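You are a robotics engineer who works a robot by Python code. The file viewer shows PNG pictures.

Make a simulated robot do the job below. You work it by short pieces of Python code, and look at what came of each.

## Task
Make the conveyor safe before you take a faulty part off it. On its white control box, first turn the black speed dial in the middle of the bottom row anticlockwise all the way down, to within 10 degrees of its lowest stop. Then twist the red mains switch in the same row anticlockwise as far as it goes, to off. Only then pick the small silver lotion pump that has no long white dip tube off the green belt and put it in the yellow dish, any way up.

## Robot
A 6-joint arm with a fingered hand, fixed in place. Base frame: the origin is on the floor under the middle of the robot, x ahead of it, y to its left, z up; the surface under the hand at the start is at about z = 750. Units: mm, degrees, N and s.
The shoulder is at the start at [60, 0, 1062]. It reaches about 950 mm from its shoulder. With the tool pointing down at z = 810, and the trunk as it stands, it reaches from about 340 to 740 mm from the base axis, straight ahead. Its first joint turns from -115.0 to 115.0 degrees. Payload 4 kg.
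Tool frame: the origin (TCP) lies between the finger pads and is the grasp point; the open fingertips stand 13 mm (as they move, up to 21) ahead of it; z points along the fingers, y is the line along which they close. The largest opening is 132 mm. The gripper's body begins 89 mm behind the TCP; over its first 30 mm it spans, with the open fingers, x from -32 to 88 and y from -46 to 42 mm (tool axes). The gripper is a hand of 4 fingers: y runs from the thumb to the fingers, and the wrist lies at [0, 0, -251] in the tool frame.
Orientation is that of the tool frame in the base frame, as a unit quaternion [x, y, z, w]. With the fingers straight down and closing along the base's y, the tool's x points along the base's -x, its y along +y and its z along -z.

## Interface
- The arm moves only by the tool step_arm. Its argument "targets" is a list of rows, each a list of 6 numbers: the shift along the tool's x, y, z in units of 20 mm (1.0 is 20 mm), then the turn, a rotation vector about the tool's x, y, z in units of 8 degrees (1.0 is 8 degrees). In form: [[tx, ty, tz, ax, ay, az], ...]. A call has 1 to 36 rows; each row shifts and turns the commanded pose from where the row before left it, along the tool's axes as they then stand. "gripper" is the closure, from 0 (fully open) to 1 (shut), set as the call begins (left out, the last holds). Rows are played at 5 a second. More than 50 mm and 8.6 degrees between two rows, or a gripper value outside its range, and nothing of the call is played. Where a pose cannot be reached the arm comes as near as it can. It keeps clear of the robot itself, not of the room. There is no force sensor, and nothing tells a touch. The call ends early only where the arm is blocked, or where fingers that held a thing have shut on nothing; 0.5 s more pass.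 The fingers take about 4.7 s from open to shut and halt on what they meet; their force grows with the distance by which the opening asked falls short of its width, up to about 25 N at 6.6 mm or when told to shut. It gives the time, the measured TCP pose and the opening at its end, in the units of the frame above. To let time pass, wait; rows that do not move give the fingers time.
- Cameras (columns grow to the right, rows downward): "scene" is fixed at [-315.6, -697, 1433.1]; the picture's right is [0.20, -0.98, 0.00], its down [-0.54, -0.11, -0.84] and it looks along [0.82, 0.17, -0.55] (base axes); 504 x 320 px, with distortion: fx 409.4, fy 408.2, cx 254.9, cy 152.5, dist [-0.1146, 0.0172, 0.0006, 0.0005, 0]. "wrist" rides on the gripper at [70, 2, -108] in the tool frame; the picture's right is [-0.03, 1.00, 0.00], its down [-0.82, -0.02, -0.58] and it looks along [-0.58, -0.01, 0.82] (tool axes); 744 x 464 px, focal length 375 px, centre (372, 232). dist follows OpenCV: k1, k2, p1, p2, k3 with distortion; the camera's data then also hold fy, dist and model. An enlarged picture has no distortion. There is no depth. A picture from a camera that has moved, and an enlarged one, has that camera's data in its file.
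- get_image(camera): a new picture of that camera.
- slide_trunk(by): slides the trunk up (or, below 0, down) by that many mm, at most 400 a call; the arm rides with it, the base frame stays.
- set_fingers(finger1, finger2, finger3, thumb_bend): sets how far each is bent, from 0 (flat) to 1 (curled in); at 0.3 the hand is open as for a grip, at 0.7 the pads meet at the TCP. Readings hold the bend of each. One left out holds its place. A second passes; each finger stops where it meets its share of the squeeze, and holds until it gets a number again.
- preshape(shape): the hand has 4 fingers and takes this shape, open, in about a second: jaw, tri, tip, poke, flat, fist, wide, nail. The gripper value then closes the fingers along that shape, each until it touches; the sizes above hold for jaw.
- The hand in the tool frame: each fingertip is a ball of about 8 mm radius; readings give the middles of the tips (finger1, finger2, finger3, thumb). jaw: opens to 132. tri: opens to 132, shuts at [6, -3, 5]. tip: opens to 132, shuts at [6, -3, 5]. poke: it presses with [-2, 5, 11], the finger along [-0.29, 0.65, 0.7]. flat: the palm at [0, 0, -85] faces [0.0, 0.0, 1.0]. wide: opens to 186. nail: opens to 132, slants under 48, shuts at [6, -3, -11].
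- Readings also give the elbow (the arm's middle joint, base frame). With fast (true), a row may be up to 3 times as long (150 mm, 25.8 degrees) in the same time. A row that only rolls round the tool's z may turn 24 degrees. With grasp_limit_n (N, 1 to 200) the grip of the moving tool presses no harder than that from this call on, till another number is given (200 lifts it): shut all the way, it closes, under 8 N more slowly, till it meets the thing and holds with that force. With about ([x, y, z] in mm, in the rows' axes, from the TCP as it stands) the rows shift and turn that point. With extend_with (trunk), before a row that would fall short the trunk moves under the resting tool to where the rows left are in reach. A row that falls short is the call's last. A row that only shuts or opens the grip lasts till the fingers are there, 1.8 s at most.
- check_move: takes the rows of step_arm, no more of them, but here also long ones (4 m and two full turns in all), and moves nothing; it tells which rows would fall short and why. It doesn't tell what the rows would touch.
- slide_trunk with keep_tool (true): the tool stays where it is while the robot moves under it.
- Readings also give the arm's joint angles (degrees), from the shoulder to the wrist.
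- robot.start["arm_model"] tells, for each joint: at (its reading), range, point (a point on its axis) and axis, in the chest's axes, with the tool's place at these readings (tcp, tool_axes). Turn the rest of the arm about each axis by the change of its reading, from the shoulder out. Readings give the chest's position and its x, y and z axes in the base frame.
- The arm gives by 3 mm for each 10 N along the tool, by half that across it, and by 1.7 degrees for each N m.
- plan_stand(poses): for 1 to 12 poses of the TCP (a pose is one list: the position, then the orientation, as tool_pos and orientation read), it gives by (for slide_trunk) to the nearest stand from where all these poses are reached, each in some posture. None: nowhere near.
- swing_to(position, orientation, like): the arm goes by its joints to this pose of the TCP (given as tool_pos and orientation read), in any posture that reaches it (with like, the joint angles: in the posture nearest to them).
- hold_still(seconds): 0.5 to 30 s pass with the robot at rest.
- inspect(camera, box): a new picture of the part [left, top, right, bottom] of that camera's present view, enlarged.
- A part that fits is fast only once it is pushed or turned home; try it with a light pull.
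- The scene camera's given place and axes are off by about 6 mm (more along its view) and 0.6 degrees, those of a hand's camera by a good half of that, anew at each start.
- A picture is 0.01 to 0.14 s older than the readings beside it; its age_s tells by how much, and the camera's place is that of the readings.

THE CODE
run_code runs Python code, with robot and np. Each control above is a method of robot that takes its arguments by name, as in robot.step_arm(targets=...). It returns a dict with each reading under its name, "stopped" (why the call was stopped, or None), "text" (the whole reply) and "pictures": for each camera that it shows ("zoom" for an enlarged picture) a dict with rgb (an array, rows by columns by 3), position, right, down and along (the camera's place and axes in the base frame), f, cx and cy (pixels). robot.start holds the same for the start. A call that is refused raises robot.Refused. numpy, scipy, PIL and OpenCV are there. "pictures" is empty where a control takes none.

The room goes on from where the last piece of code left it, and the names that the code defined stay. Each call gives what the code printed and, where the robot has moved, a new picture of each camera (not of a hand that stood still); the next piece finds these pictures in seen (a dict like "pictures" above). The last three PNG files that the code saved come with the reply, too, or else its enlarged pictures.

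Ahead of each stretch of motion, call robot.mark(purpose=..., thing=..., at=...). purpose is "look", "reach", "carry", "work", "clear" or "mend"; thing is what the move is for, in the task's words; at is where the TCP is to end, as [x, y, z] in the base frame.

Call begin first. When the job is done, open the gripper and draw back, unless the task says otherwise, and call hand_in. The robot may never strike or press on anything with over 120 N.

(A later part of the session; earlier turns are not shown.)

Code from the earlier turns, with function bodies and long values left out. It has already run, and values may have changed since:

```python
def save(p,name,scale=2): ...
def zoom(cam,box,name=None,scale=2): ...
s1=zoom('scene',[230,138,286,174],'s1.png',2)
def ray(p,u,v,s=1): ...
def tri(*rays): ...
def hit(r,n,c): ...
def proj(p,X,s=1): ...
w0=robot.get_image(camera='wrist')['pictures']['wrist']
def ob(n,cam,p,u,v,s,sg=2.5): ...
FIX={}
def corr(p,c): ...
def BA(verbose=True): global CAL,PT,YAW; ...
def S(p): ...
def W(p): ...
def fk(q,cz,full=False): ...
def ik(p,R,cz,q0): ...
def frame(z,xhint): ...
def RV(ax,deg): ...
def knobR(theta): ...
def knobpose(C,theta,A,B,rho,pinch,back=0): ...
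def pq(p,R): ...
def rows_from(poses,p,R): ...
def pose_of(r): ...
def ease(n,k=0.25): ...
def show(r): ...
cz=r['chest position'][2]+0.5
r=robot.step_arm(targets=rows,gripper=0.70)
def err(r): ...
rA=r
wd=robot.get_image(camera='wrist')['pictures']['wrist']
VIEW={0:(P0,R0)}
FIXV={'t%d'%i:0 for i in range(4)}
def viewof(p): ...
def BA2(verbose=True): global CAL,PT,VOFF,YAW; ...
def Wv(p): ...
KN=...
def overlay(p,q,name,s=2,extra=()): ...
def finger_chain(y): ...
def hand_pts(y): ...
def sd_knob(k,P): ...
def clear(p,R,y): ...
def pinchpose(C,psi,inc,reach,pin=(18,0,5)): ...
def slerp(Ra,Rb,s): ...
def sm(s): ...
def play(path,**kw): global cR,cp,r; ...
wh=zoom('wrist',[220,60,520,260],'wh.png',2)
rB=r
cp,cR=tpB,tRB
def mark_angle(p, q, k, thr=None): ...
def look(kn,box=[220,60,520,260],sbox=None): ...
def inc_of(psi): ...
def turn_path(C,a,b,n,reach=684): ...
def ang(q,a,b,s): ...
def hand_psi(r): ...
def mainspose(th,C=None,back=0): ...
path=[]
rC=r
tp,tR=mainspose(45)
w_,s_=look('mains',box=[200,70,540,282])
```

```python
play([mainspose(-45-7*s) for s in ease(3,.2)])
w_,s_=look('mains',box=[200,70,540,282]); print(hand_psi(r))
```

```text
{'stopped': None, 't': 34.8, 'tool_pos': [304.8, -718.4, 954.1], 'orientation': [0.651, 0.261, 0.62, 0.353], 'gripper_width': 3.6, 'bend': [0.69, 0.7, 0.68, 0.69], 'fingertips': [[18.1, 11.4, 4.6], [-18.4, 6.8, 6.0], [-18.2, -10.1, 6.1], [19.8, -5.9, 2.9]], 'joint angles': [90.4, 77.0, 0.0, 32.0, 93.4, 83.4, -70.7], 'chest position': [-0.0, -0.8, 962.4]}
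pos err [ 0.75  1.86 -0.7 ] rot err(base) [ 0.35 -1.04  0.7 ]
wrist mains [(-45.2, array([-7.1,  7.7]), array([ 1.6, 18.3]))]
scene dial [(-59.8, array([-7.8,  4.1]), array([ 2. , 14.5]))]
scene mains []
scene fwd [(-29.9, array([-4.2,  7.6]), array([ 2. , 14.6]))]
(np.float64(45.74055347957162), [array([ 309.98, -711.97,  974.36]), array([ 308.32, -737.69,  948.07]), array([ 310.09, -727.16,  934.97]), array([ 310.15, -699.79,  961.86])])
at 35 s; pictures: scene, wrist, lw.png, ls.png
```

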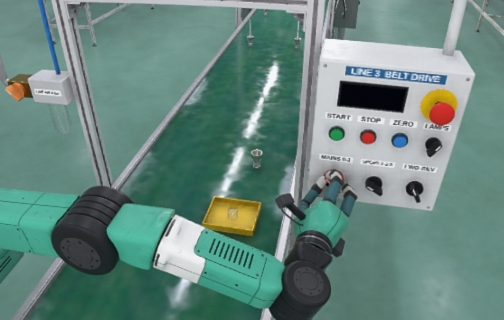

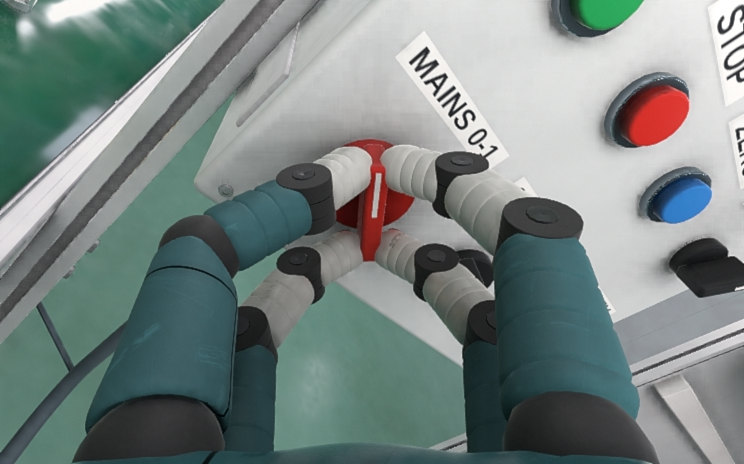

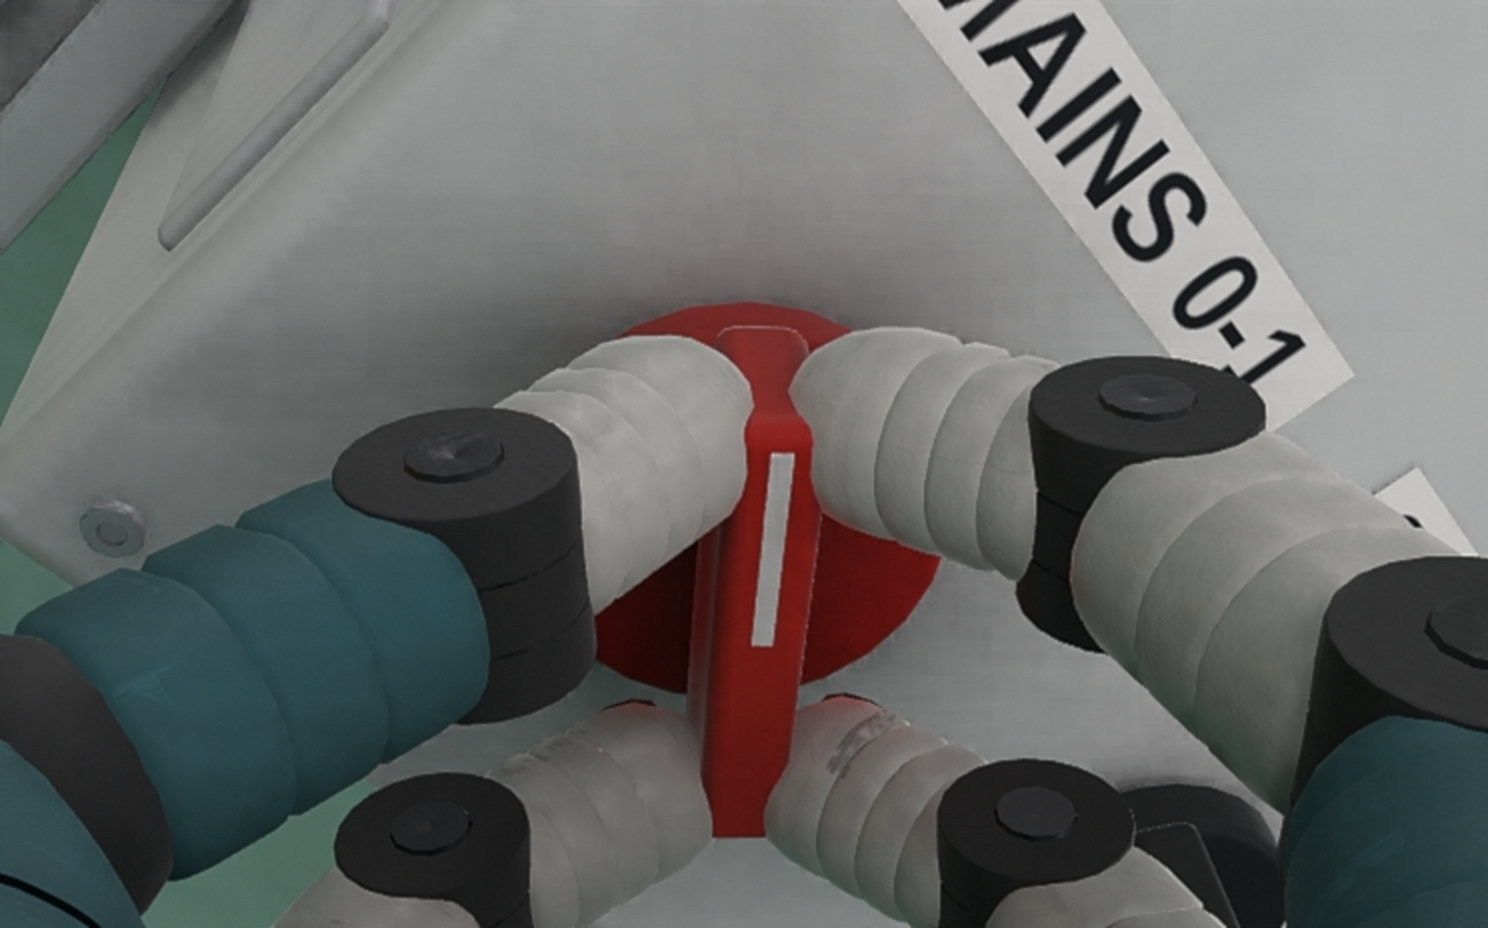

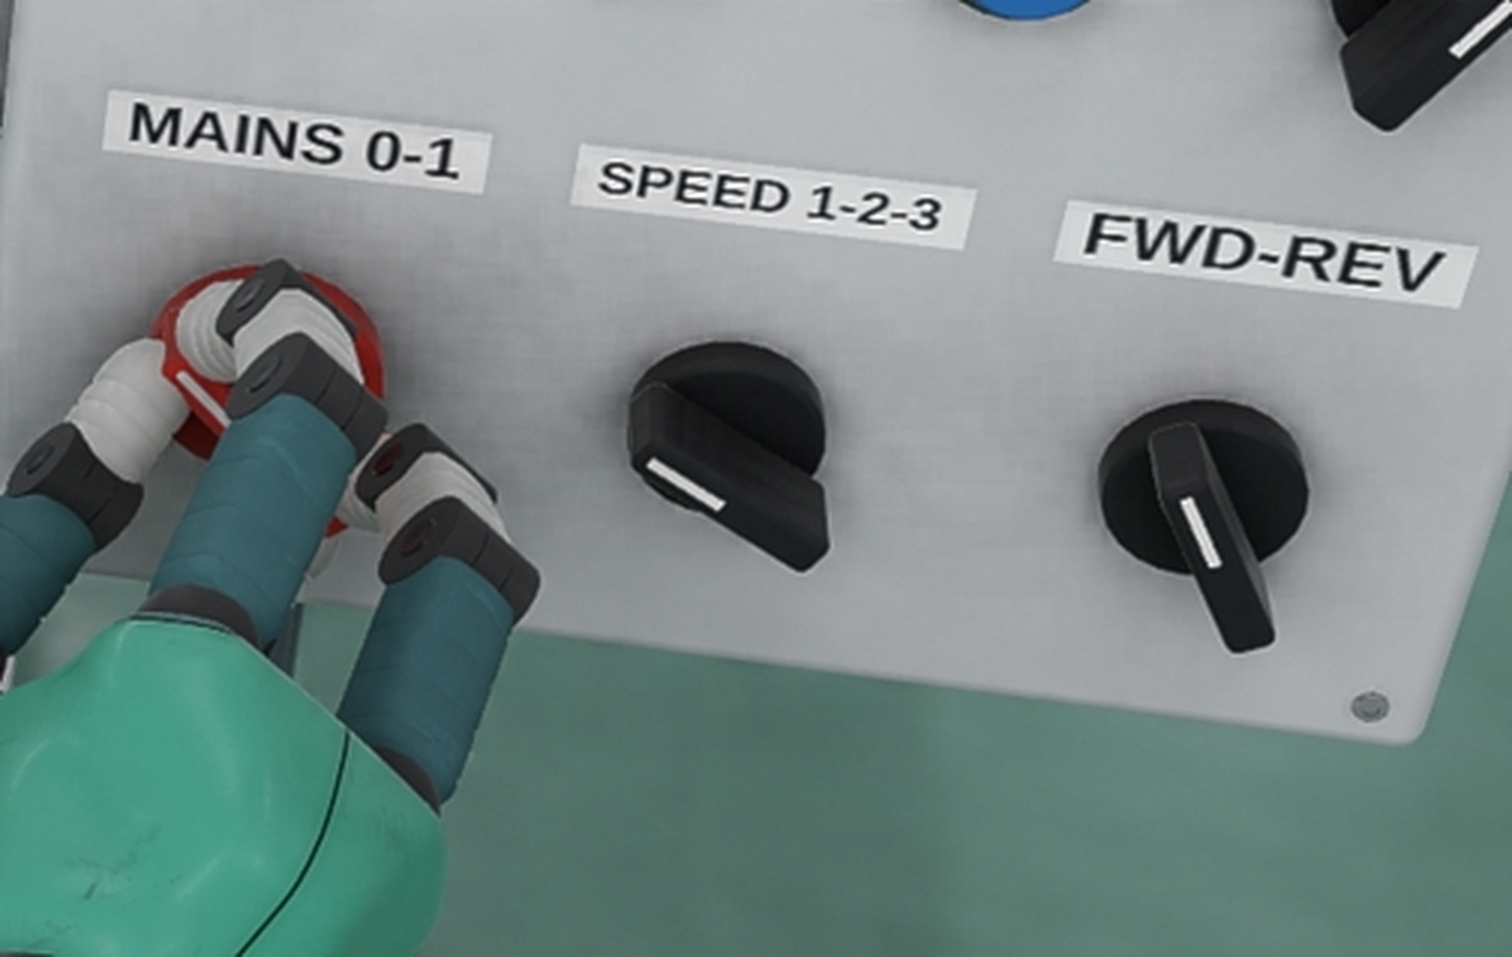

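```python
robot.mark(purpose='clear',thing='red mains switch',at=[float(v) for v in cp-[35,0,0]])
play([(cp,cR)],gripper=0.77)
KN['mains']['th']=-45
w_,s_=look('mains',box=[200,70,540,282])
BOX={'ctrl':([329,-920,898],[435,-672,1190]),'rpost':([388,-680,600],[434,-634,1500]),'lpost':([388,-163,600],[434,-117,1500]),'bar':([388,-680,1245],[434,-117,1300]),
     'brkL':([388,-205,1208],[434,-160,1250]),'brkR':([388,-640,1208],[434,-595,1250]),'reg':([360,-125,950],[440,40,1090]),'belt':([-600,-640,700],[2000,-158,750]),
     'railR':([-600,-640,700],[2000,-612,768]),'railL':([-600,-188,700],[2000,-158,768]),'dish':([341,-560,750],[441,-440,774]),'knobs':([303,-895,932],[330,-698,977])}
def sdbox(b,P):
    lo,hi=map(np.array,b); d=np.maximum(lo-P,P-hi); return np.linalg.norm(np.maximum(d,0),axis=-1)+np.minimum(d.max(-1),0)
def body(p,R,q,y):
    H=[(n,p+R@c,r_) for n,c,r_ in hand_pts(y)]
    H+=[('palm',p+R@[0,0,z],52) for z in(-110,-140)]+[('cam',p+R@[76,0,-118],26),('neck',p+R@[0,0,-190],45)]
    pts=fk(q,cz,True)[2]; sh,el,wr=pts[1],pts[3],pts[5]
    H+=[('wrist',wr,68),('elbow',el,88)]+[('fore',el+(wr-el)*t,58) for t in np.linspace(0,1,8)]+[('upper',sh+(el-sh)*t,68) for t in np.linspace(0,1,8)]
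    return H
def room(p,R,q,y,lim=70):
    H=body(p,R,q,y); P=np.array([h[1] for h in H]); rr=np.array([h[2] for h in H]); o={}
    for k,b in BOX.items():
        d=sdbox(b,P)-rr
        if d.min()<lim: o[k]=(int(d.min()),H[d.argmin()][0])
    return o
LP=np.array([-18.,0,5]); PUMP=np.array([610.3,-514.8,789.5])
be,az=np.radians([32,-32]); gR=frame([np.sin(be)*np.cos(az),np.sin(be)*np.sin(az),-np.cos(be)],[0,0,1])
gp=PUMP-gR@LP; prep=gp-60*gR[:,2]
from scipy.interpolate import CubicSpline
def spline(pts,ss):
    pts=np.array(pts,float); d=np.r_[0,np.cumsum(np.linalg.norm(np.diff(pts,axis=0),axis=1)**.7)]; cs=CubicSpline(d/d[-1],pts,bc_type='natural'); return cs(ss),d/d[-1]
ss=ease(32,.2)
P_,kn=spline([cp,cp+[-20,2,0],[266,-670,950],[300,-560,925],[430,-505,882],prep],ss); print(kn)
path=[(p,slerp(cR,gR,sm((s-.06)/.9))) for p,s in zip(P_,ss)]
rows=rows_from(path,cp,cR); A_=np.array(rows)
print('max step',np.linalg.norm(A_[:,:3],axis=1).max()*20,np.linalg.norm(A_[:,3:],axis=1).max()*8)
q=r['joint angles']
for i,(p,R) in enumerate(path):
    y=min(36,23+3*(i+1))
    q,e=ik(p,R,cz,q); w=p-251*R[:,2]; print(p.round(0),w.round(0),q.round(0),room(p,R,q,y),clear(p,R,y) if i<10 else '')
print(robot.check_move(targets=rows)['text'])
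```

```text
{'stopped': None, 't': 36.1, 'tool_pos': [305.7, -719.3, 954.1], 'orientation': [0.656, 0.262, 0.61, 0.36], 'gripper_width': 30.5, 'bend': [0.61, 0.6, 0.61, 0.61], 'fingertips': [[18.2, 23.7, 4.6], [-18.0, 24.4, 6.5], [-17.7, -23.8, 4.0], [18.7, -22.7, 5.8]], 'joint angles': [90.3, 75.8, 0.0, 34.0, 92.9, 82.2, -72.3], 'chest position': [0.2, -0.0, 962.8]}
pos err [ 1.65  0.96 -0.7 ] rot err(base) [-0.34 -0.11 -0.28]
wrist mains [(-45.0, array([-7.9,  7.8]), array([ 1.7, 18.1]))]
scene dial [(-59.9, array([-7.8,  4.1]), array([ 2. , 14.4]))]
scene mains [(-44.6, array([-10.3,   9.2]), array([ 1.7, 13.4]))]
scene fwd [(-29.9, array([-4.2,  7.6]), array([ 2. , 14.6]))]
[0.   0.07 0.2  0.43 0.7  1.  ]
max step 22.43544286975171 5.641887875423461
[ 303. -720.  955.] [  55. -683.  955.] [ 90.  76.   0.  33.  93.  82. -71.] {'ctrl': (8, 'th'), 'rpost': (68, 'th'), 'knobs': (-8, 'f2')} {'mains blade': (11.0, 'f3'), 'mains disc': (6.4, 'th'), 'panel': 10.1}
[ 300. -721.  955.] [  52. -683.  955.] [ 91.  76.   0.  33.  93.  83. -71.] {'ctrl': (10, 'th'), 'knobs': (-5, 'f2')} {'mains blade': (13.8, 'f3'), 'mains disc': (9.9, 'th'), 'panel': 12.7}
[ 295. -721.  955.] [  47. -684.  955.] [ 91.  76.   0.  32.  92.  83. -71.] {'ctrl': (15, 'th'), 'knobs': (0, 'f2')} {'mains disc': (14.7, 'th'), 'panel': 17.2}
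[ 289. -720.  955.] [  41. -683.  955.] [ 92.  76.   0.  33.  92.  84. -71.] {'ctrl': (21, 'th'), 'knobs': (4, 'th')} {'panel': 23.3}
[ 282. -717.  955.] [  34. -680.  955.] [ 92.  75.   0.  36.  92.  84. -73.] {'ctrl': (28, 'th'), 'knobs': (11, 'th')} {'panel': 30.3}
[ 275. -708.  954.] [  27. -669.  956.] [ 93.  72.   0.  43.  92.  84. -76.] {'ctrl': (35, 'th'), 'knobs': (19, 'f3')} {'panel': 37.1}
[ 269. -693.  953.] [  22. -651.  958.] [ 93.  67.   0.  53.  92.  84. -81.] {'ctrl': (42, 'th'), 'knobs': (24, 'f1')} {'panel': 42.3}
[ 266. -675.  951.] [  20. -627.  962.] [ 94.  63.   0.  63.  92.  83. -85.] {'ctrl': (49, 'f3'), 'knobs': (27, 'f1')} {'panel': 44.8}
[ 266. -656.  948.] [  21. -601.  966.] [ 94.  58.   0.  73.  93.  81. -88.] {'ctrl': (50, 'f1'), 'knobs': (31, 'f2')} {'panel': 44.8}
[ 267. -636.  945.] [  25. -574.  972.] [ 93.  54.   0.  81.  93.  78. -90.] {'ctrl': (51, 'f1'), 'knobs': (37, 'f2')} {'panel': 42.4}
[ 271. -616.  941.] [  33. -547.  979.] [ 93.  50.   0.  89.  94.  75. -91.] {'ctrl': (56, 'f2'), 'knobs': (47, 'f2')} 
[ 277. -597.  937.] [  44. -520.  987.] [ 92.  47.   0.  96.  96.  71. -91.] {'ctrl': (59, 'f2'), 'knobs': (60, 'f2')} 
[ 286. -580.  932.] [  58. -495.  995.] [ 90.  43.   0. 102.  98.  67. -90.] {'ctrl': (65, 'f2')} 
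[ 297. -563.  926.] [  76. -473. 1004.] [ 88.  40.   0. 107. 100.  62. -89.] {} 
[ 311. -550.  920.] [  98. -454. 1014.] [ 85.  37.   0. 111. 103.  57. -86.] {} 
[ 326. -538.  914.] [ 123. -439. 1023.] [ 82.  35.   0. 113. 105.  51. -83.] {} 
[ 344. -528.  908.] [ 150. -427. 1031.] [ 78.  33.   0. 115. 107.  45. -78.] {} 
[ 363. -520.  901.] [ 179. -419. 1040.] [ 74.  32.   0. 115. 108.  38. -72.] {} 
[ 383. -514.  895.] [ 210. -414. 1047.] [ 70.  32.   0. 113. 107.  32. -64.] {} 
[ 404. -509.  889.] [ 242. -411. 1054.] [ 66.  32.   0. 111. 103.  26. -54.] {} 
[ 425. -506.  883.] [ 273. -412. 1060.] [ 63.  33.   0. 107.  94.  21. -39.] {} 
[ 447. -503.  878.] [ 305. -414. 1064.] [ 59.  34.   0. 103.  79.  18. -19.] {} 
[ 468. -502.  874.] [ 335. -417. 1068.] [57. 36.  0. 99. 61. 17.  4.] {} 
[ 490. -501.  870.] [ 364. -421. 1071.] [54. 38.  0. 94. 44. 18. 25.] {} 
[ 512. -501.  866.] [ 391. -425. 1073.] [52. 41.  0. 88. 32. 21. 40.] {'bar': (60, 'fore'), 'brkL': (67, 'elbow')} 
[ 533. -502.  863.] [ 417. -429. 1073.] [50. 43.  0. 83. 25. 24. 51.] {'lpost': (65, 'elbow'), 'bar': (52, 'fore'), 'brkL': (53, 'elbow')} 
[ 552. -502.  860.] [ 438. -431. 1072.] [49. 45.  0. 79. 20. 26. 57.] {'lpost': (55, 'elbow'), 'bar': (44, 'elbow'), 'brkL': (42, 'elbow')} 
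[ 567. -503.  858.] [ 454. -433. 1071.] [48. 47.  0. 75. 18. 28. 61.] {'lpost': (48, 'elbow'), 'bar': (39, 'elbow'), 'brkL': (33, 'elbow')} 
[ 579. -504.  856.] [ 466. -433. 1069.] [47. 49.  0. 72. 16. 29. 63.] {'lpost': (42, 'elbow'), 'bar': (35, 'elbow'), 'brkL': (27, 'elbow')} 
[ 587. -504.  855.] [ 474. -434. 1068.] [46. 50.  0. 70. 15. 30. 64.] {'lpost': (38, 'elbow'), 'bar': (33, 'elbow'), 'brkL': (23, 'elbow')} 
[ 592. -505.  854.] [ 480. -434. 1067.] [46. 50.  0. 69. 15. 30. 65.] {'lpost': (36, 'elbow'), 'bar': (32, 'elbow'), 'brkL': (21, 'elbow')} 
[ 594. -505.  854.] [ 481. -434. 1067.] [46. 50.  0. 69. 15. 30. 66.] {'lpost': (35, 'elbow'), 'bar': (32, 'elbow'), 'brkL': (21, 'elbow')} 
every row is in reach
fingertips at the last pose, as now bent (base frame): [[597.0, -534.0, 858.0], [571.0, -518.0, 838.0], [596.0, -477.0, 839.0], [622.0, -495.0, 859.0]]
at 36 s; pictures: scene, wrist, lw.png, ls.png
```

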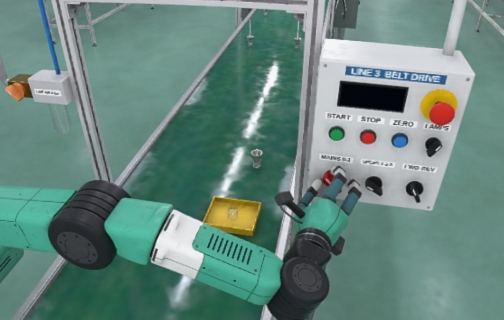

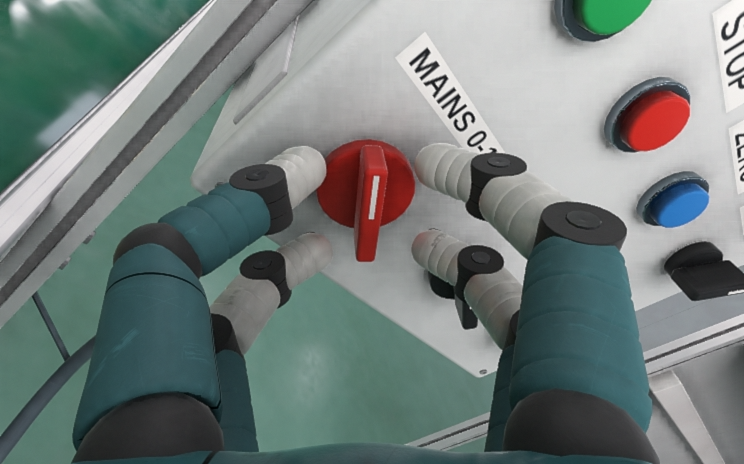

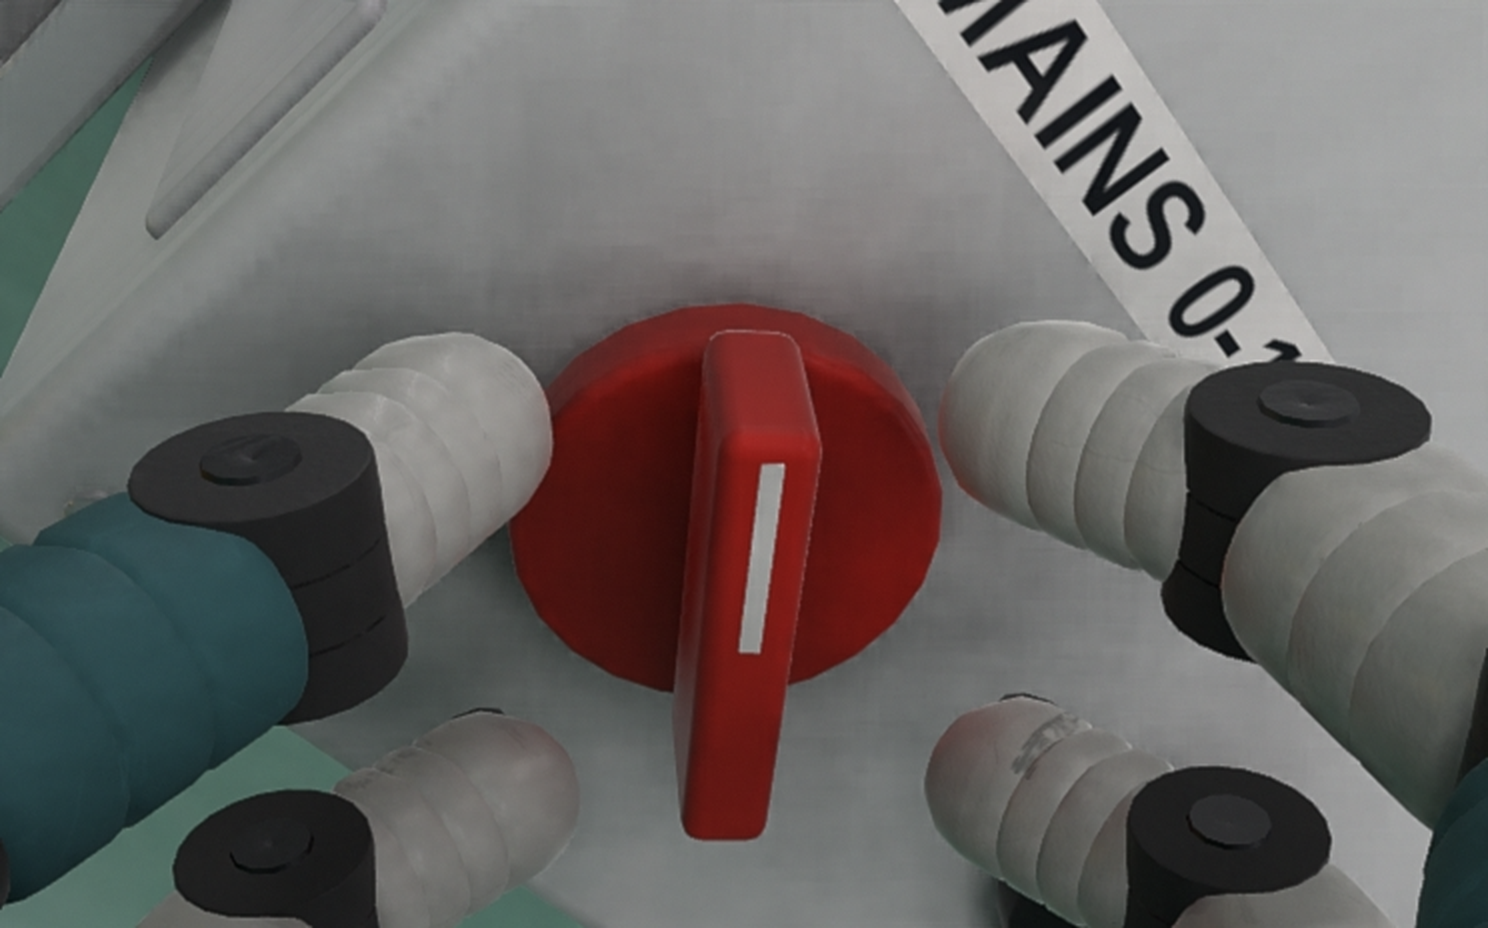

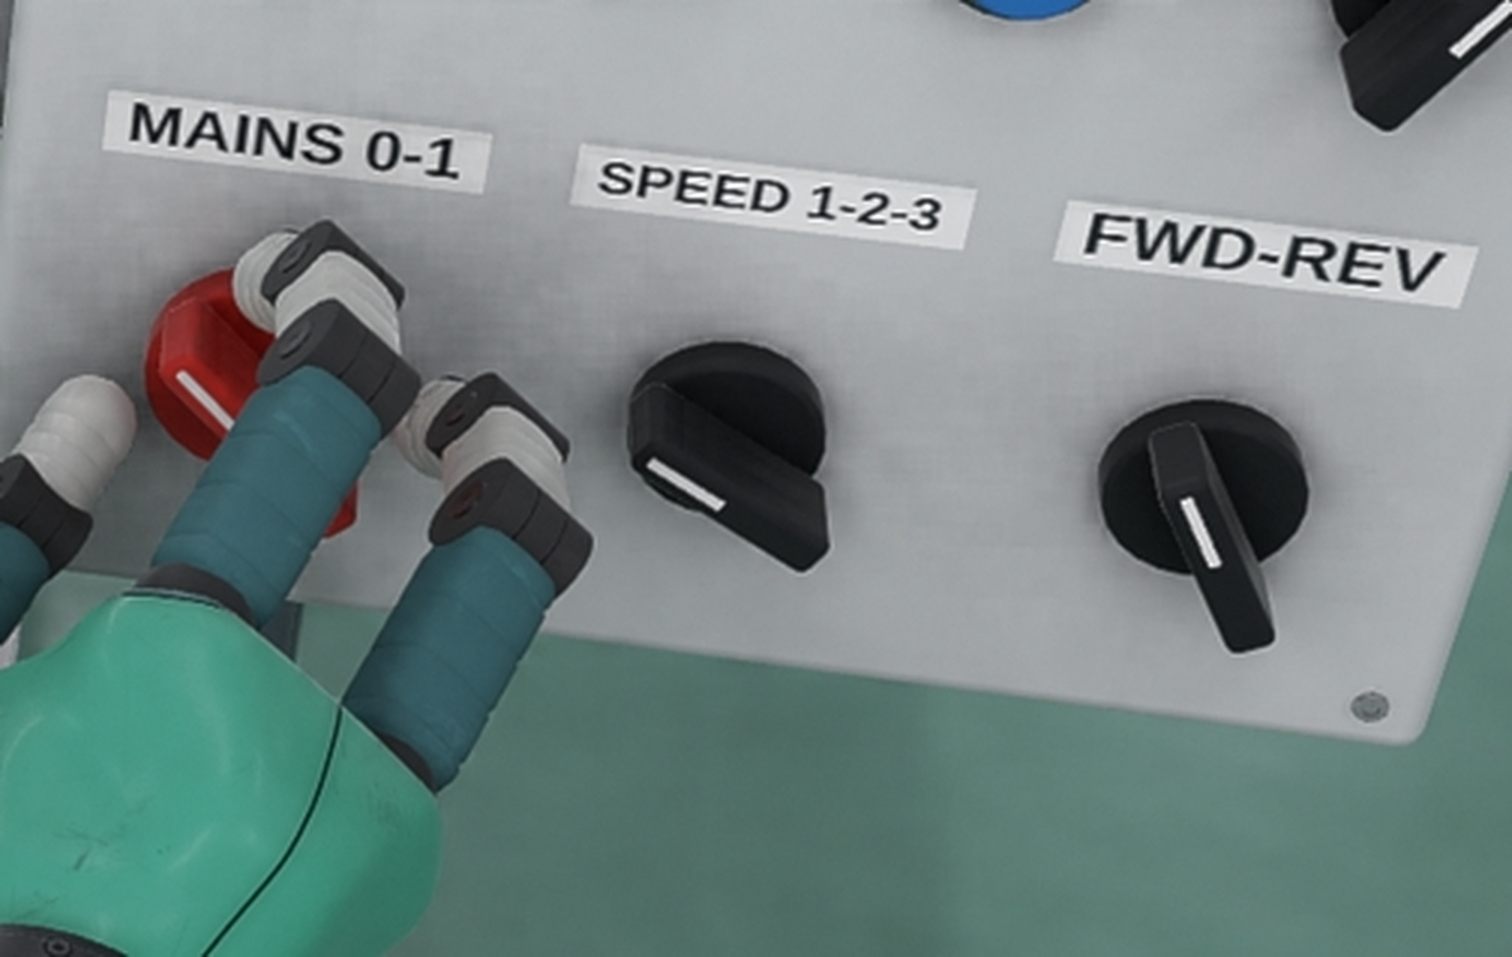

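```python
cz=r['chest position'][2]; cp=cp+np.array([1.0,.8,-.5])
be,az=np.radians([40,-8]); gR=frame([np.sin(be)*np.cos(az),np.sin(be)*np.sin(az),-np.cos(be)],[0,0,1])
gp=PUMP-gR@LP; prep=gp-55*gR[:,2]
ss=ease(30,.2)
P_,kn=spline([cp,cp+[-20,2,0],[268,-672,951],[303,-575,928],[430,-515,882],prep],ss); print(kn)
path=[(p,slerp(cR,gR,sm((s-.06)/.94))) for p,s in zip(P_,ss)]
rows=rows_from(path,cp,cR); A_=np.array(rows)
print('max step',np.linalg.norm(A_[:,:3],axis=1).max()*20,np.linalg.norm(A_[:,3:],axis=1).max()*8)
q=r['joint angles']; DISH=np.array([402,-467.,792.5])
for i,(p,R) in enumerate(path+[(gp,gR),(gp+[0,0,40],gR),(DISH-gR@LP+[0,0,40],gR),(DISH-gR@LP,gR)]):
    y=min(34,23+3*(i+1))
    q,e=ik(p,R,cz,q); w=p-251*R[:,2]; print(p.round(0),w.round(0),q.round(0),room(p,R,q,y,80),clear(p,R,y) if i<8 else '')
print(robot.check_move(targets=rows)['text'])
```

```text
[0.   0.07 0.2  0.42 0.7  1.  ]
max step 22.95115165425097 4.69919715644128
[ 304. -720.  954.] [  56. -682.  954.] [ 90.  76.   0.  34.  93.  82. -72.] {'ctrl': (7, 'th'), 'rpost': (67, 'th'), 'knobs': (-9, 'f2')} {'mains blade': (10.8, 'f1'), 'mains disc': (6.5, 'th'), 'panel': 9.2}
[ 301. -720.  954.] [  53. -683.  954.] [ 91.  76.   0.  33.  93.  83. -72.] {'ctrl': (10, 'th'), 'rpost': (69, 'th'), 'knobs': (-6, 'f2')} {'mains blade': (14.0, 'f1'), 'mains disc': (10.1, 'th'), 'panel': 12.1}
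[ 296. -720.  954.] [  47. -683.  954.] [ 91.  76.   0.  33.  92.  83. -72.] {'ctrl': (15, 'th'), 'rpost': (74, 'th'), 'knobs': (0, 'f2')} {'panel': 17.1}
[ 289. -719.  954.] [  40. -682.  954.] [ 92.  76.   0.  34.  92.  84. -72.] {'ctrl': (21, 'th'), 'knobs': (5, 'th')} {'panel': 23.8}
[ 281. -714.  954.] [  33. -677.  955.] [ 92.  74.   0.  38.  92.  84. -74.] {'ctrl': (29, 'th'), 'knobs': (13, 'th')} {'panel': 31.4}
[ 274. -703.  954.] [  26. -665.  956.] [ 93.  71.   0.  46.  92.  84. -78.] {'ctrl': (36, 'th'), 'knobs': (20, 'f3')} {'panel': 38.3}
[ 270. -687.  952.] [  22. -646.  960.] [ 93.  66.   0.  55.  92.  84. -82.] {'ctrl': (44, 'th'), 'knobs': (23, 'f1')} {'panel': 42.8}
[ 268. -668.  950.] [  21. -625.  964.] [ 94.  62.   0.  64.  91.  83. -85.] {'ctrl': (47, 'f1'), 'knobs': (27, 'f2')} {'panel': 44.4}
[ 269. -648.  948.] [  23. -602.  970.] [ 94.  58.   0.  72.  91.  81. -87.] {'ctrl': (46, 'f1'), 'knobs': (28, 'f2')} 
[ 273. -629.  944.] [  29. -580.  976.] [ 93.  55.   0.  80.  91.  79. -89.] {'ctrl': (48, 'f1'), 'knobs': (35, 'f2')} 
[ 280. -610.  940.] [  38. -558.  983.] [ 92.  51.   0.  86.  91.  76. -89.] {'ctrl': (47, 'f2'), 'knobs': (47, 'f2')} 
[ 290. -593.  934.] [  51. -538.  990.] [ 91.  48.   0.  92.  91.  73. -88.] {'ctrl': (50, 'f2'), 'knobs': (57, 'f2')} 
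[ 301. -577.  929.] [  67. -520.  997.] [ 89.  46.   0.  96.  91.  69. -87.] {'ctrl': (55, 'f2'), 'rpost': (77, 'f1'), 'knobs': (67, 'f2')} 
[ 316. -563.  922.] [  86. -504. 1004.] [ 87.  43.   0. 100.  92.  65. -84.] {'ctrl': (60, 'f2'), 'rpost': (70, 'f1'), 'knobs': (78, 'f2')} 
[ 332. -550.  916.] [ 108. -492. 1011.] [ 85.  41.   0. 102.  92.  60. -81.] {'ctrl': (65, 'f2'), 'rpost': (66, 'f1')} 
[ 350. -540.  909.] [ 132. -482. 1018.] [ 82.  40.   0. 104.  92.  56. -77.] {'ctrl': (74, 'f2'), 'rpost': (61, 'f1')} 
[ 370. -531.  901.] [ 158. -476. 1024.] [ 78.  39.   0. 104.  91.  51. -71.] {'rpost': (57, 'f2')} 
[ 390. -524.  894.] [ 185. -471. 1030.] [ 75.  39.   0. 103.  89.  47. -64.] {'rpost': (55, 'f2')} 
[ 411. -519.  888.] [ 214. -469. 1035.] [ 72.  39.   0. 102.  87.  43. -57.] {'rpost': (57, 'f2')} 
[ 433. -515.  881.] [ 243. -469. 1039.] [ 69.  40.   0.  99.  83.  40. -48.] {'rpost': (60, 'f2'), 'dish': (75, 'f3')} 
[ 455. -512.  875.] [ 271. -471. 1042.] [ 66.  41.   0.  96.  78.  38. -38.] {'rpost': (62, 'f2'), 'dish': (71, 'f3')} 
[ 476. -510.  870.] [ 299. -474. 1044.] [ 63.  42.   0.  92.  72.  36. -28.] {'rpost': (63, 'f2'), 'dish': (73, 'f3')} 
[ 498. -509.  865.] [ 327. -477. 1046.] [ 61.  44.   0.  88.  65.  36. -17.] {'rpost': (65, 'f2')} 
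[ 520. -509.  860.] [ 354. -481. 1046.] [59. 46.  0. 83. 60. 36. -8.] {'rpost': (72, 'f2')} 
[ 540. -509.  856.] [ 377. -484. 1045.] [57. 48.  0. 78. 55. 37. -1.] {'bar': (75, 'elbow'), 'brkL': (78, 'elbow')} 
[ 557. -510.  853.] [ 395. -486. 1044.] [55. 50.  0. 75. 52. 37.  5.] {'rpost': (79, 'wrist'), 'bar': (68, 'elbow'), 'brkL': (70, 'elbow'), 'belt': (78, 'f3')} 
[ 569. -511.  850.] [ 409. -488. 1042.] [54. 52.  0. 72. 50. 38.  8.] {'rpost': (78, 'wrist'), 'bar': (65, 'elbow'), 'brkL': (65, 'elbow'), 'belt': (76, 'f3')} 
[ 578. -511.  848.] [ 419. -488. 1041.] [54. 53.  0. 70. 49. 38. 10.] {'rpost': (77, 'wrist'), 'bar': (63, 'elbow'), 'brkL': (62, 'elbow'), 'belt': (74, 'f3')} 
[ 584. -511.  847.] [ 424. -489. 1040.] [53. 53.  0. 69. 48. 38. 11.] {'rpost': (77, 'wrist'), 'lpost': (77, 'elbow'), 'bar': (62, 'elbow'), 'brkL': (60, 'elbow'), 'belt': (73, 'f3')} 
[ 586. -511.  847.] [ 426. -489. 1039.] [53. 53.  0. 68. 48. 38. 12.] {'rpost': (77, 'wrist'), 'lpost': (77, 'elbow'), 'bar': (62, 'elbow'), 'brkL': (60, 'elbow'), 'belt': (73, 'f3')} 
[ 621. -516.  805.] [ 461. -494.  997.] [51. 61.  0. 60. 46. 37. 15.] {'rpost': (74, 'wrist'), 'lpost': (66, 'elbow'), 'bar': (73, 'elbow'), 'brkL': (65, 'elbow'), 'belt': (31, 'f2'), 'railR': (51, 'f2')} 
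[ 621. -516.  845.] [ 461. -494. 1037.] [51. 58.  0. 58. 43. 40. 20.] {'rpost': (74, 'wrist'), 'lpost': (64, 'elbow'), 'bar': (63, 'elbow'), 'brkL': (56, 'elbow'), 'belt': (71, 'f2'), 'railR': (79, 'f2')} 
[ 412. -468.  848.] [ 253. -446. 1040.] [ 67.  38.   0. 103.  68.  36. -24.] {'belt': (74, 'f2'), 'dish': (50, 'f2')} 
[ 412. -468.  808.] [ 253. -446. 1000.] [ 67.  42.   0. 104.  75.  35. -33.] {'belt': (34, 'f2'), 'dish': (10, 'f2')} 
every row is in reach
fingertips at the last pose, as now bent (base frame): [[598.0, -538.0, 855.0], [572.0, -534.0, 831.0], [578.0, -487.0, 831.0], [606.0, -492.0, 855.0]]
at 36 s; pictures: scene, wrist
```

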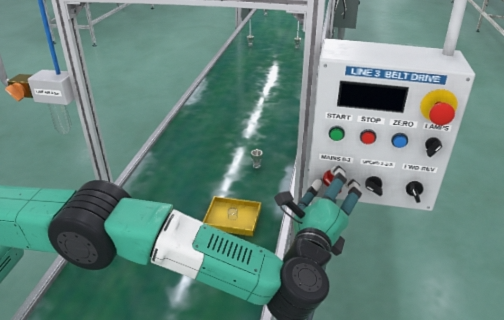

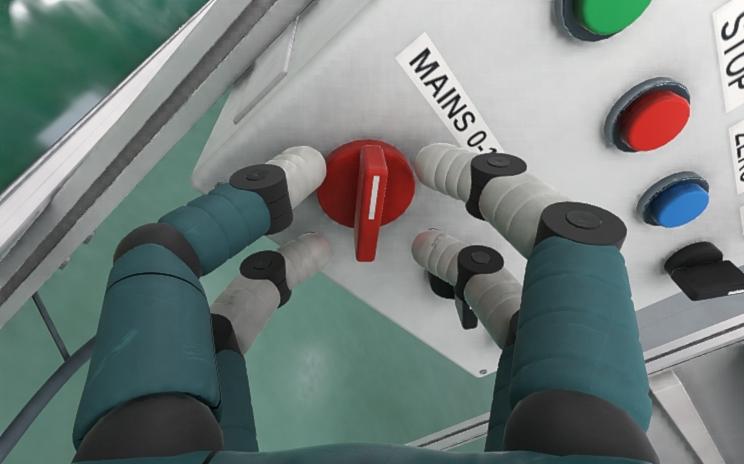

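```python
robot.mark(purpose='reach',thing='small silver lotion pump without a dip tube',at=[float(v) for v in gp])
play(path,gripper=0.6); rD=r
wq=zoom('wrist',[200,110,540,322],'wq.png',2)
sq=zoom('scene',[205,95,305,180],'sq.png',3)
s=zoom('scene',[310,155,440,220])
for k in KN: print('scene',k,mark_angle(s,S(s),KN[k]))
print(proj(W(wq),PT['pump tip'],2),proj(W(wq),PT['pump rim'],2),[proj(W(wq),t,2) for t in hand_psi(r)[1]])
```

```text
{'stopped': None, 't': 42.3, 'tool_pos': [584.7, -511.5, 848.0], 'orientation': [0.938, -0.062, 0.341, 0.027], 'gripper_width': 52.1, 'bend': [0.54, 0.54, 0.54, 0.55], 'fingertips': [[18.0, 33.7, 4.6], [-18.1, 35.1, 5.5], [-18.2, -34.4, 5.7], [19.4, -34.3, 5.9]], 'joint angles': [53.2, 53.1, 0.0, 68.6, 47.8, 37.9, 10.8], 'chest position': [0.3, -0.1, 962.8]}
pos err [-1.06 -0.15  0.97] rot err(base) [-0.47  0.08  0.26]
scene dial [(-59.9, array([-7.9,  4.1]), array([ 2.1, 14.5]))]
scene mains [(-45.2, array([-8.4,  7.4]), array([ 2.1, 18.5]))]
scene fwd [(-29.8, array([-4.2,  7.6]), array([ 2. , 14.6]))]
[757.28 286.36] [757.48 302.07] [array([1188.03,  238.61]), array([1153.25,  601.17]), array([388.88, 618.46]), array([313.56, 239.51])]
at 42 s; pictures: scene, wrist, wq.png, sq.png
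```

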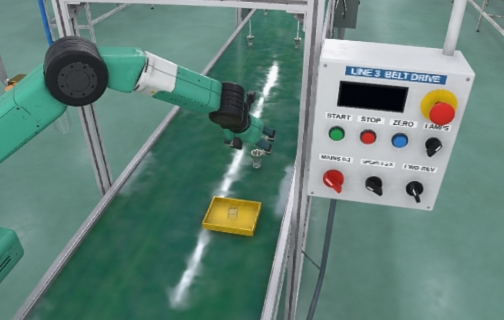

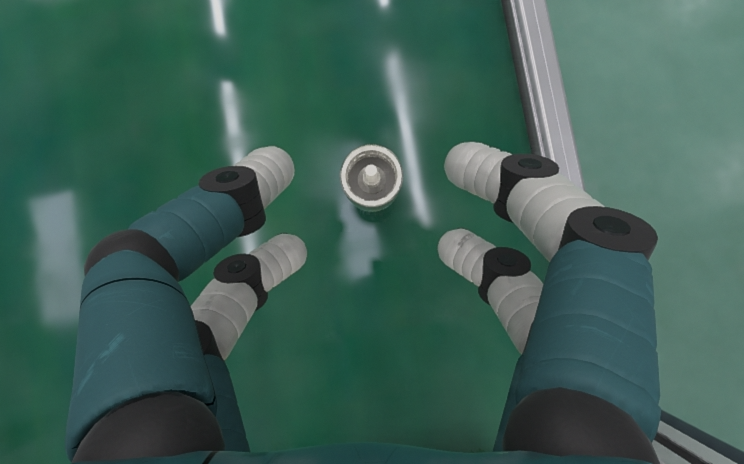

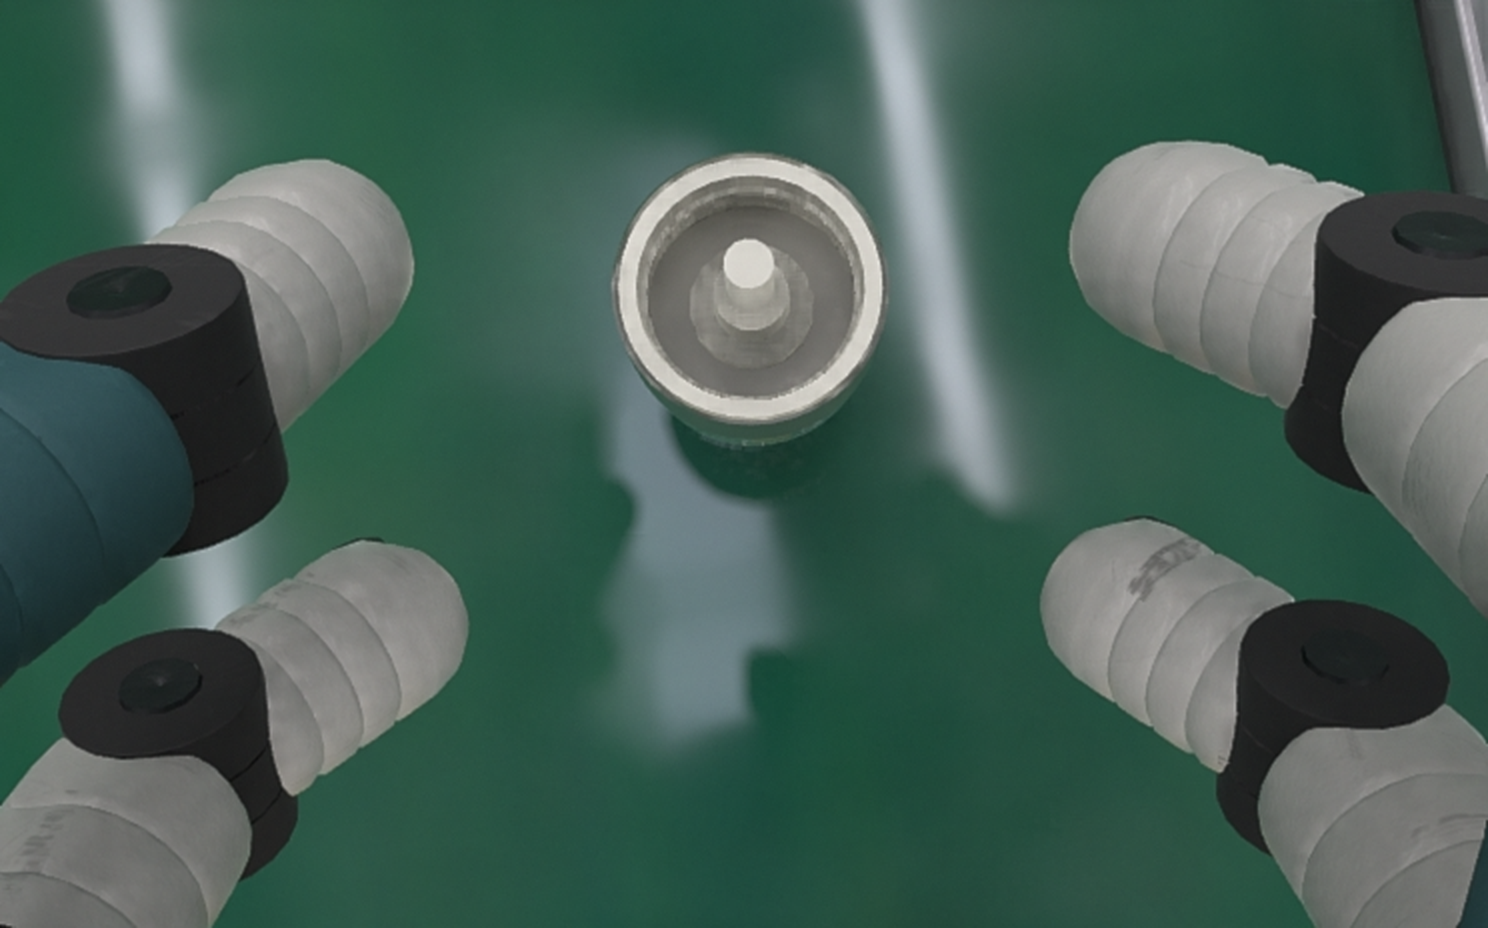

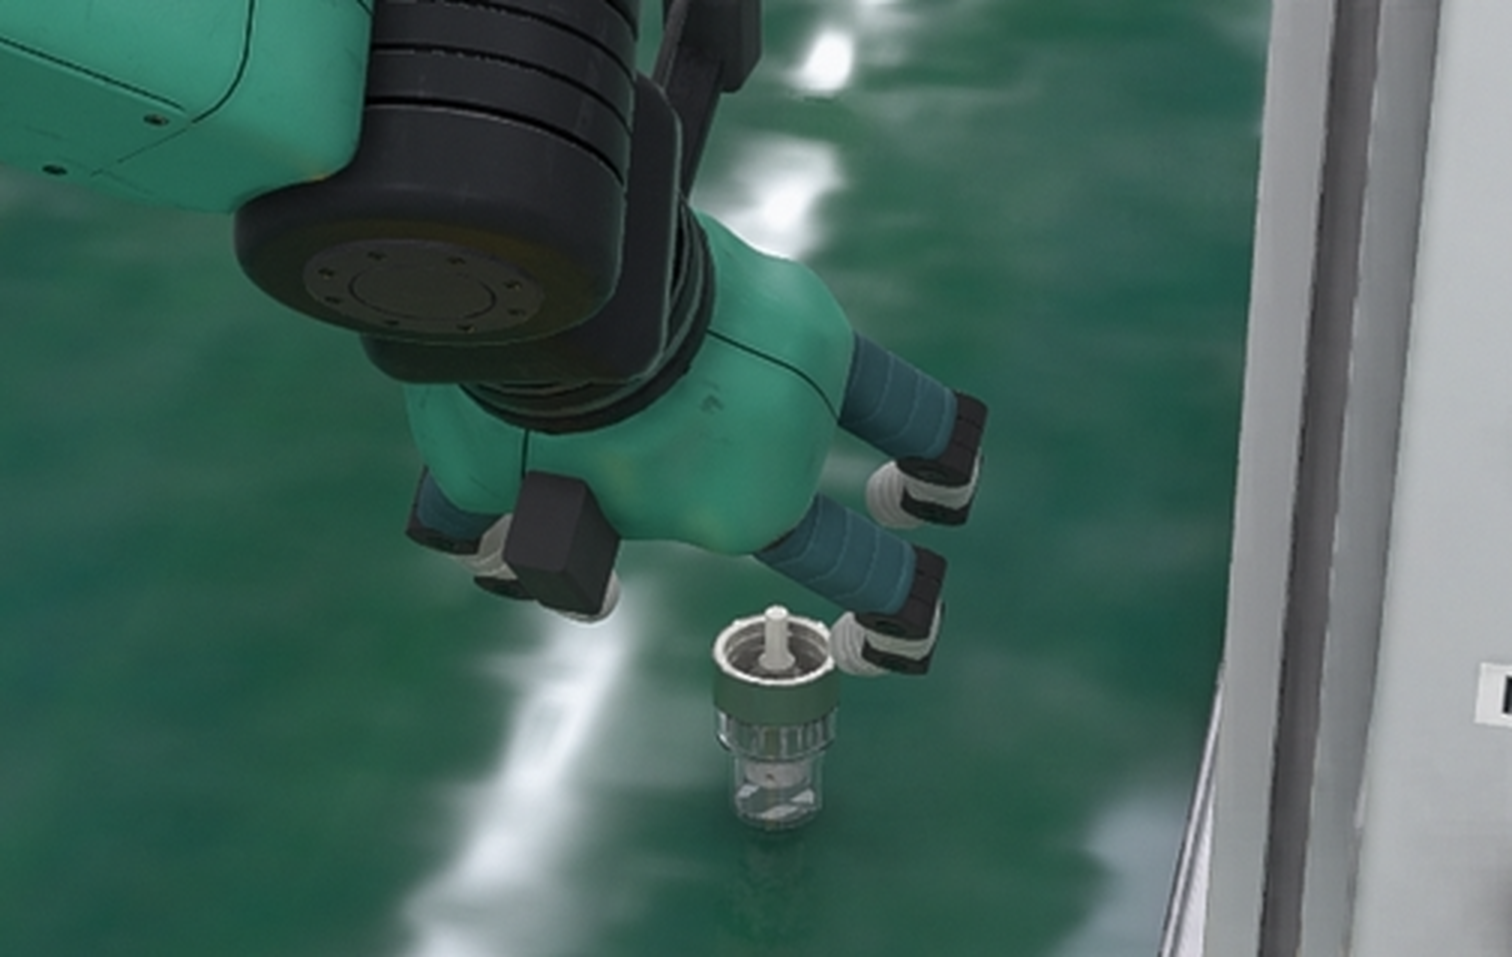

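```python
PD,RD=pose_of(rD); VIEW[4]=(PD,RD)
ob('pump tip','wrist',wq,749,263,2,3); ob('pump rim','wrist',wq,751,288,2,3)
nomD=[[18,34.4,5],[-18,34.4,5],[-18,-34.4,5],[18,-34.4,5]]
for i,uv in enumerate([(1178,244),(1129,606),(381,627),(307,262)]):
    FIX['c%d'%i]=PD+RD@np.array(nomD[i]); FIXV['c%d'%i]=4; ob('c%d'%i,'wrist',wq,*uv,2,6)
ob('c0','scene',sq,901,495,3,3); ob('c1','scene',sq,867,642,3,3); ob('c2','scene',sq,586,586,3,3)
BA2(False)
for n in ('pump tip','pump rim','cap top','d_nl','d_fl','d_nr','d_nlb'): print(n,PT[n])
print('diam',np.linalg.norm(hit(ray(Wv(wq),613,288,2),[0,0,1],PT['pump rim'][2])-hit(ray(Wv(wq),889,288,2),[0,0,1],PT['pump rim'][2])))
for uv in [(485,316),(483,380),(482,432),(482,545)]: print(hit(ray(S(s1),*uv,2),[0.98,0.19,0],np.array([0.98,0.19,0])@PT['pump rim']-(13.5 if uv[1]<500 else 9.5)))
```

```text
cost 39.66971444735812 267 {'scene': array([-0.44, -1.5 ,  5.84, -0.7 , -0.02, -0.26]), 'wrist': array([ 1.97, -1.01, -7.95, -0.1 , -0.35,  0.3 ])} yaw -0.0009415179417618123 [1.1  1.12 1.14 0.08 0.07 0.07 0.29 0.27 0.4  0.09 0.1  0.1  0.18] [[-0.64 -0.2   0.28  0.03 -0.03 -0.14]
 [ 0.4  -0.24  0.34 -0.14 -0.1  -0.06]
 [ 0.23  0.3  -0.13  0.03 -0.09  0.01]
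 [ 0.29  0.07 -0.36  0.    0.02 -0.04]
 [-0.34  0.05 -0.13 -0.01 -0.   -0.02]]
res b0 wrist [-2.13 -0.29]
res c0 wrist [ 2.07 -1.03]
res c1 wrist [ 2.16 -0.35]
pump tip [ 611.92 -514.72  808.42]
pump rim [ 611.82 -514.77  797.42]
cap top [ 391.75 -499.88  773.32]
d_nl [ 342.3  -439.94  768.03]
d_fl [ 441.77 -440.09  768.02]
d_nr [ 342.32 -559.61  768.07]
d_nlb [ 342.86 -440.1   749.68]
diam 31.5042176409816
[ 598.6  -517.62  796.16]
[ 598.56 -517.39  784.05]
[ 598.54 -517.3   774.1 ]
[ 602.5  -516.66  749.2 ]
at 42 s; pictures: none, as the robot has not moved
```

```python
cp=PD+VOFF[4][0]; cR=VOFF[4][1]@RD
PUMP=np.array([611.8,-514.8,790.3]); gp=PUMP-gR@LP
robot.mark(purpose='reach',thing='small silver lotion pump without a dip tube',at=[float(v) for v in gp])
play([(cp+(gp-cp)*s,slerp(cR,gR,s)) for s in ease(9,.35)])
print(hand_psi(r)[1])
wr=zoom('wrist',[200,110,540,322],'wq.png',2)
sr=zoom('scene',[220,115,300,180],'sq.png',3)
```

```text
{'stopped': None, 't': 44.3, 'tool_pos': [623.0, -517.0, 804.8], 'orientation': [0.938, -0.068, 0.339, 0.025], 'gripper_width': 52.1, 'bend': [0.54, 0.54, 0.54, 0.55], 'fingertips': [[18.0, 33.7, 4.6], [-18.1, 35.1, 5.5], [-18.2, -34.4, 5.7], [19.4, -34.3, 5.9]], 'joint angles': [50.8, 61.4, 0.0, 58.5, 45.3, 37.7, 16.1], 'chest position': [0.2, -0.1, 962.8]}
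pos err [ 0.73 -0.73 -0.9 ] rot err(base) [-0.01  0.26 -0.31]
[array([ 634.74, -552.77,  812.8 ]), array([ 607.63, -550.24,  789.03]), array([ 617.73, -481.48,  788.75]), array([ 646.45, -485.75,  812.64])]
at 44 s; pictures: scene, wrist, wq.png, sq.png
```

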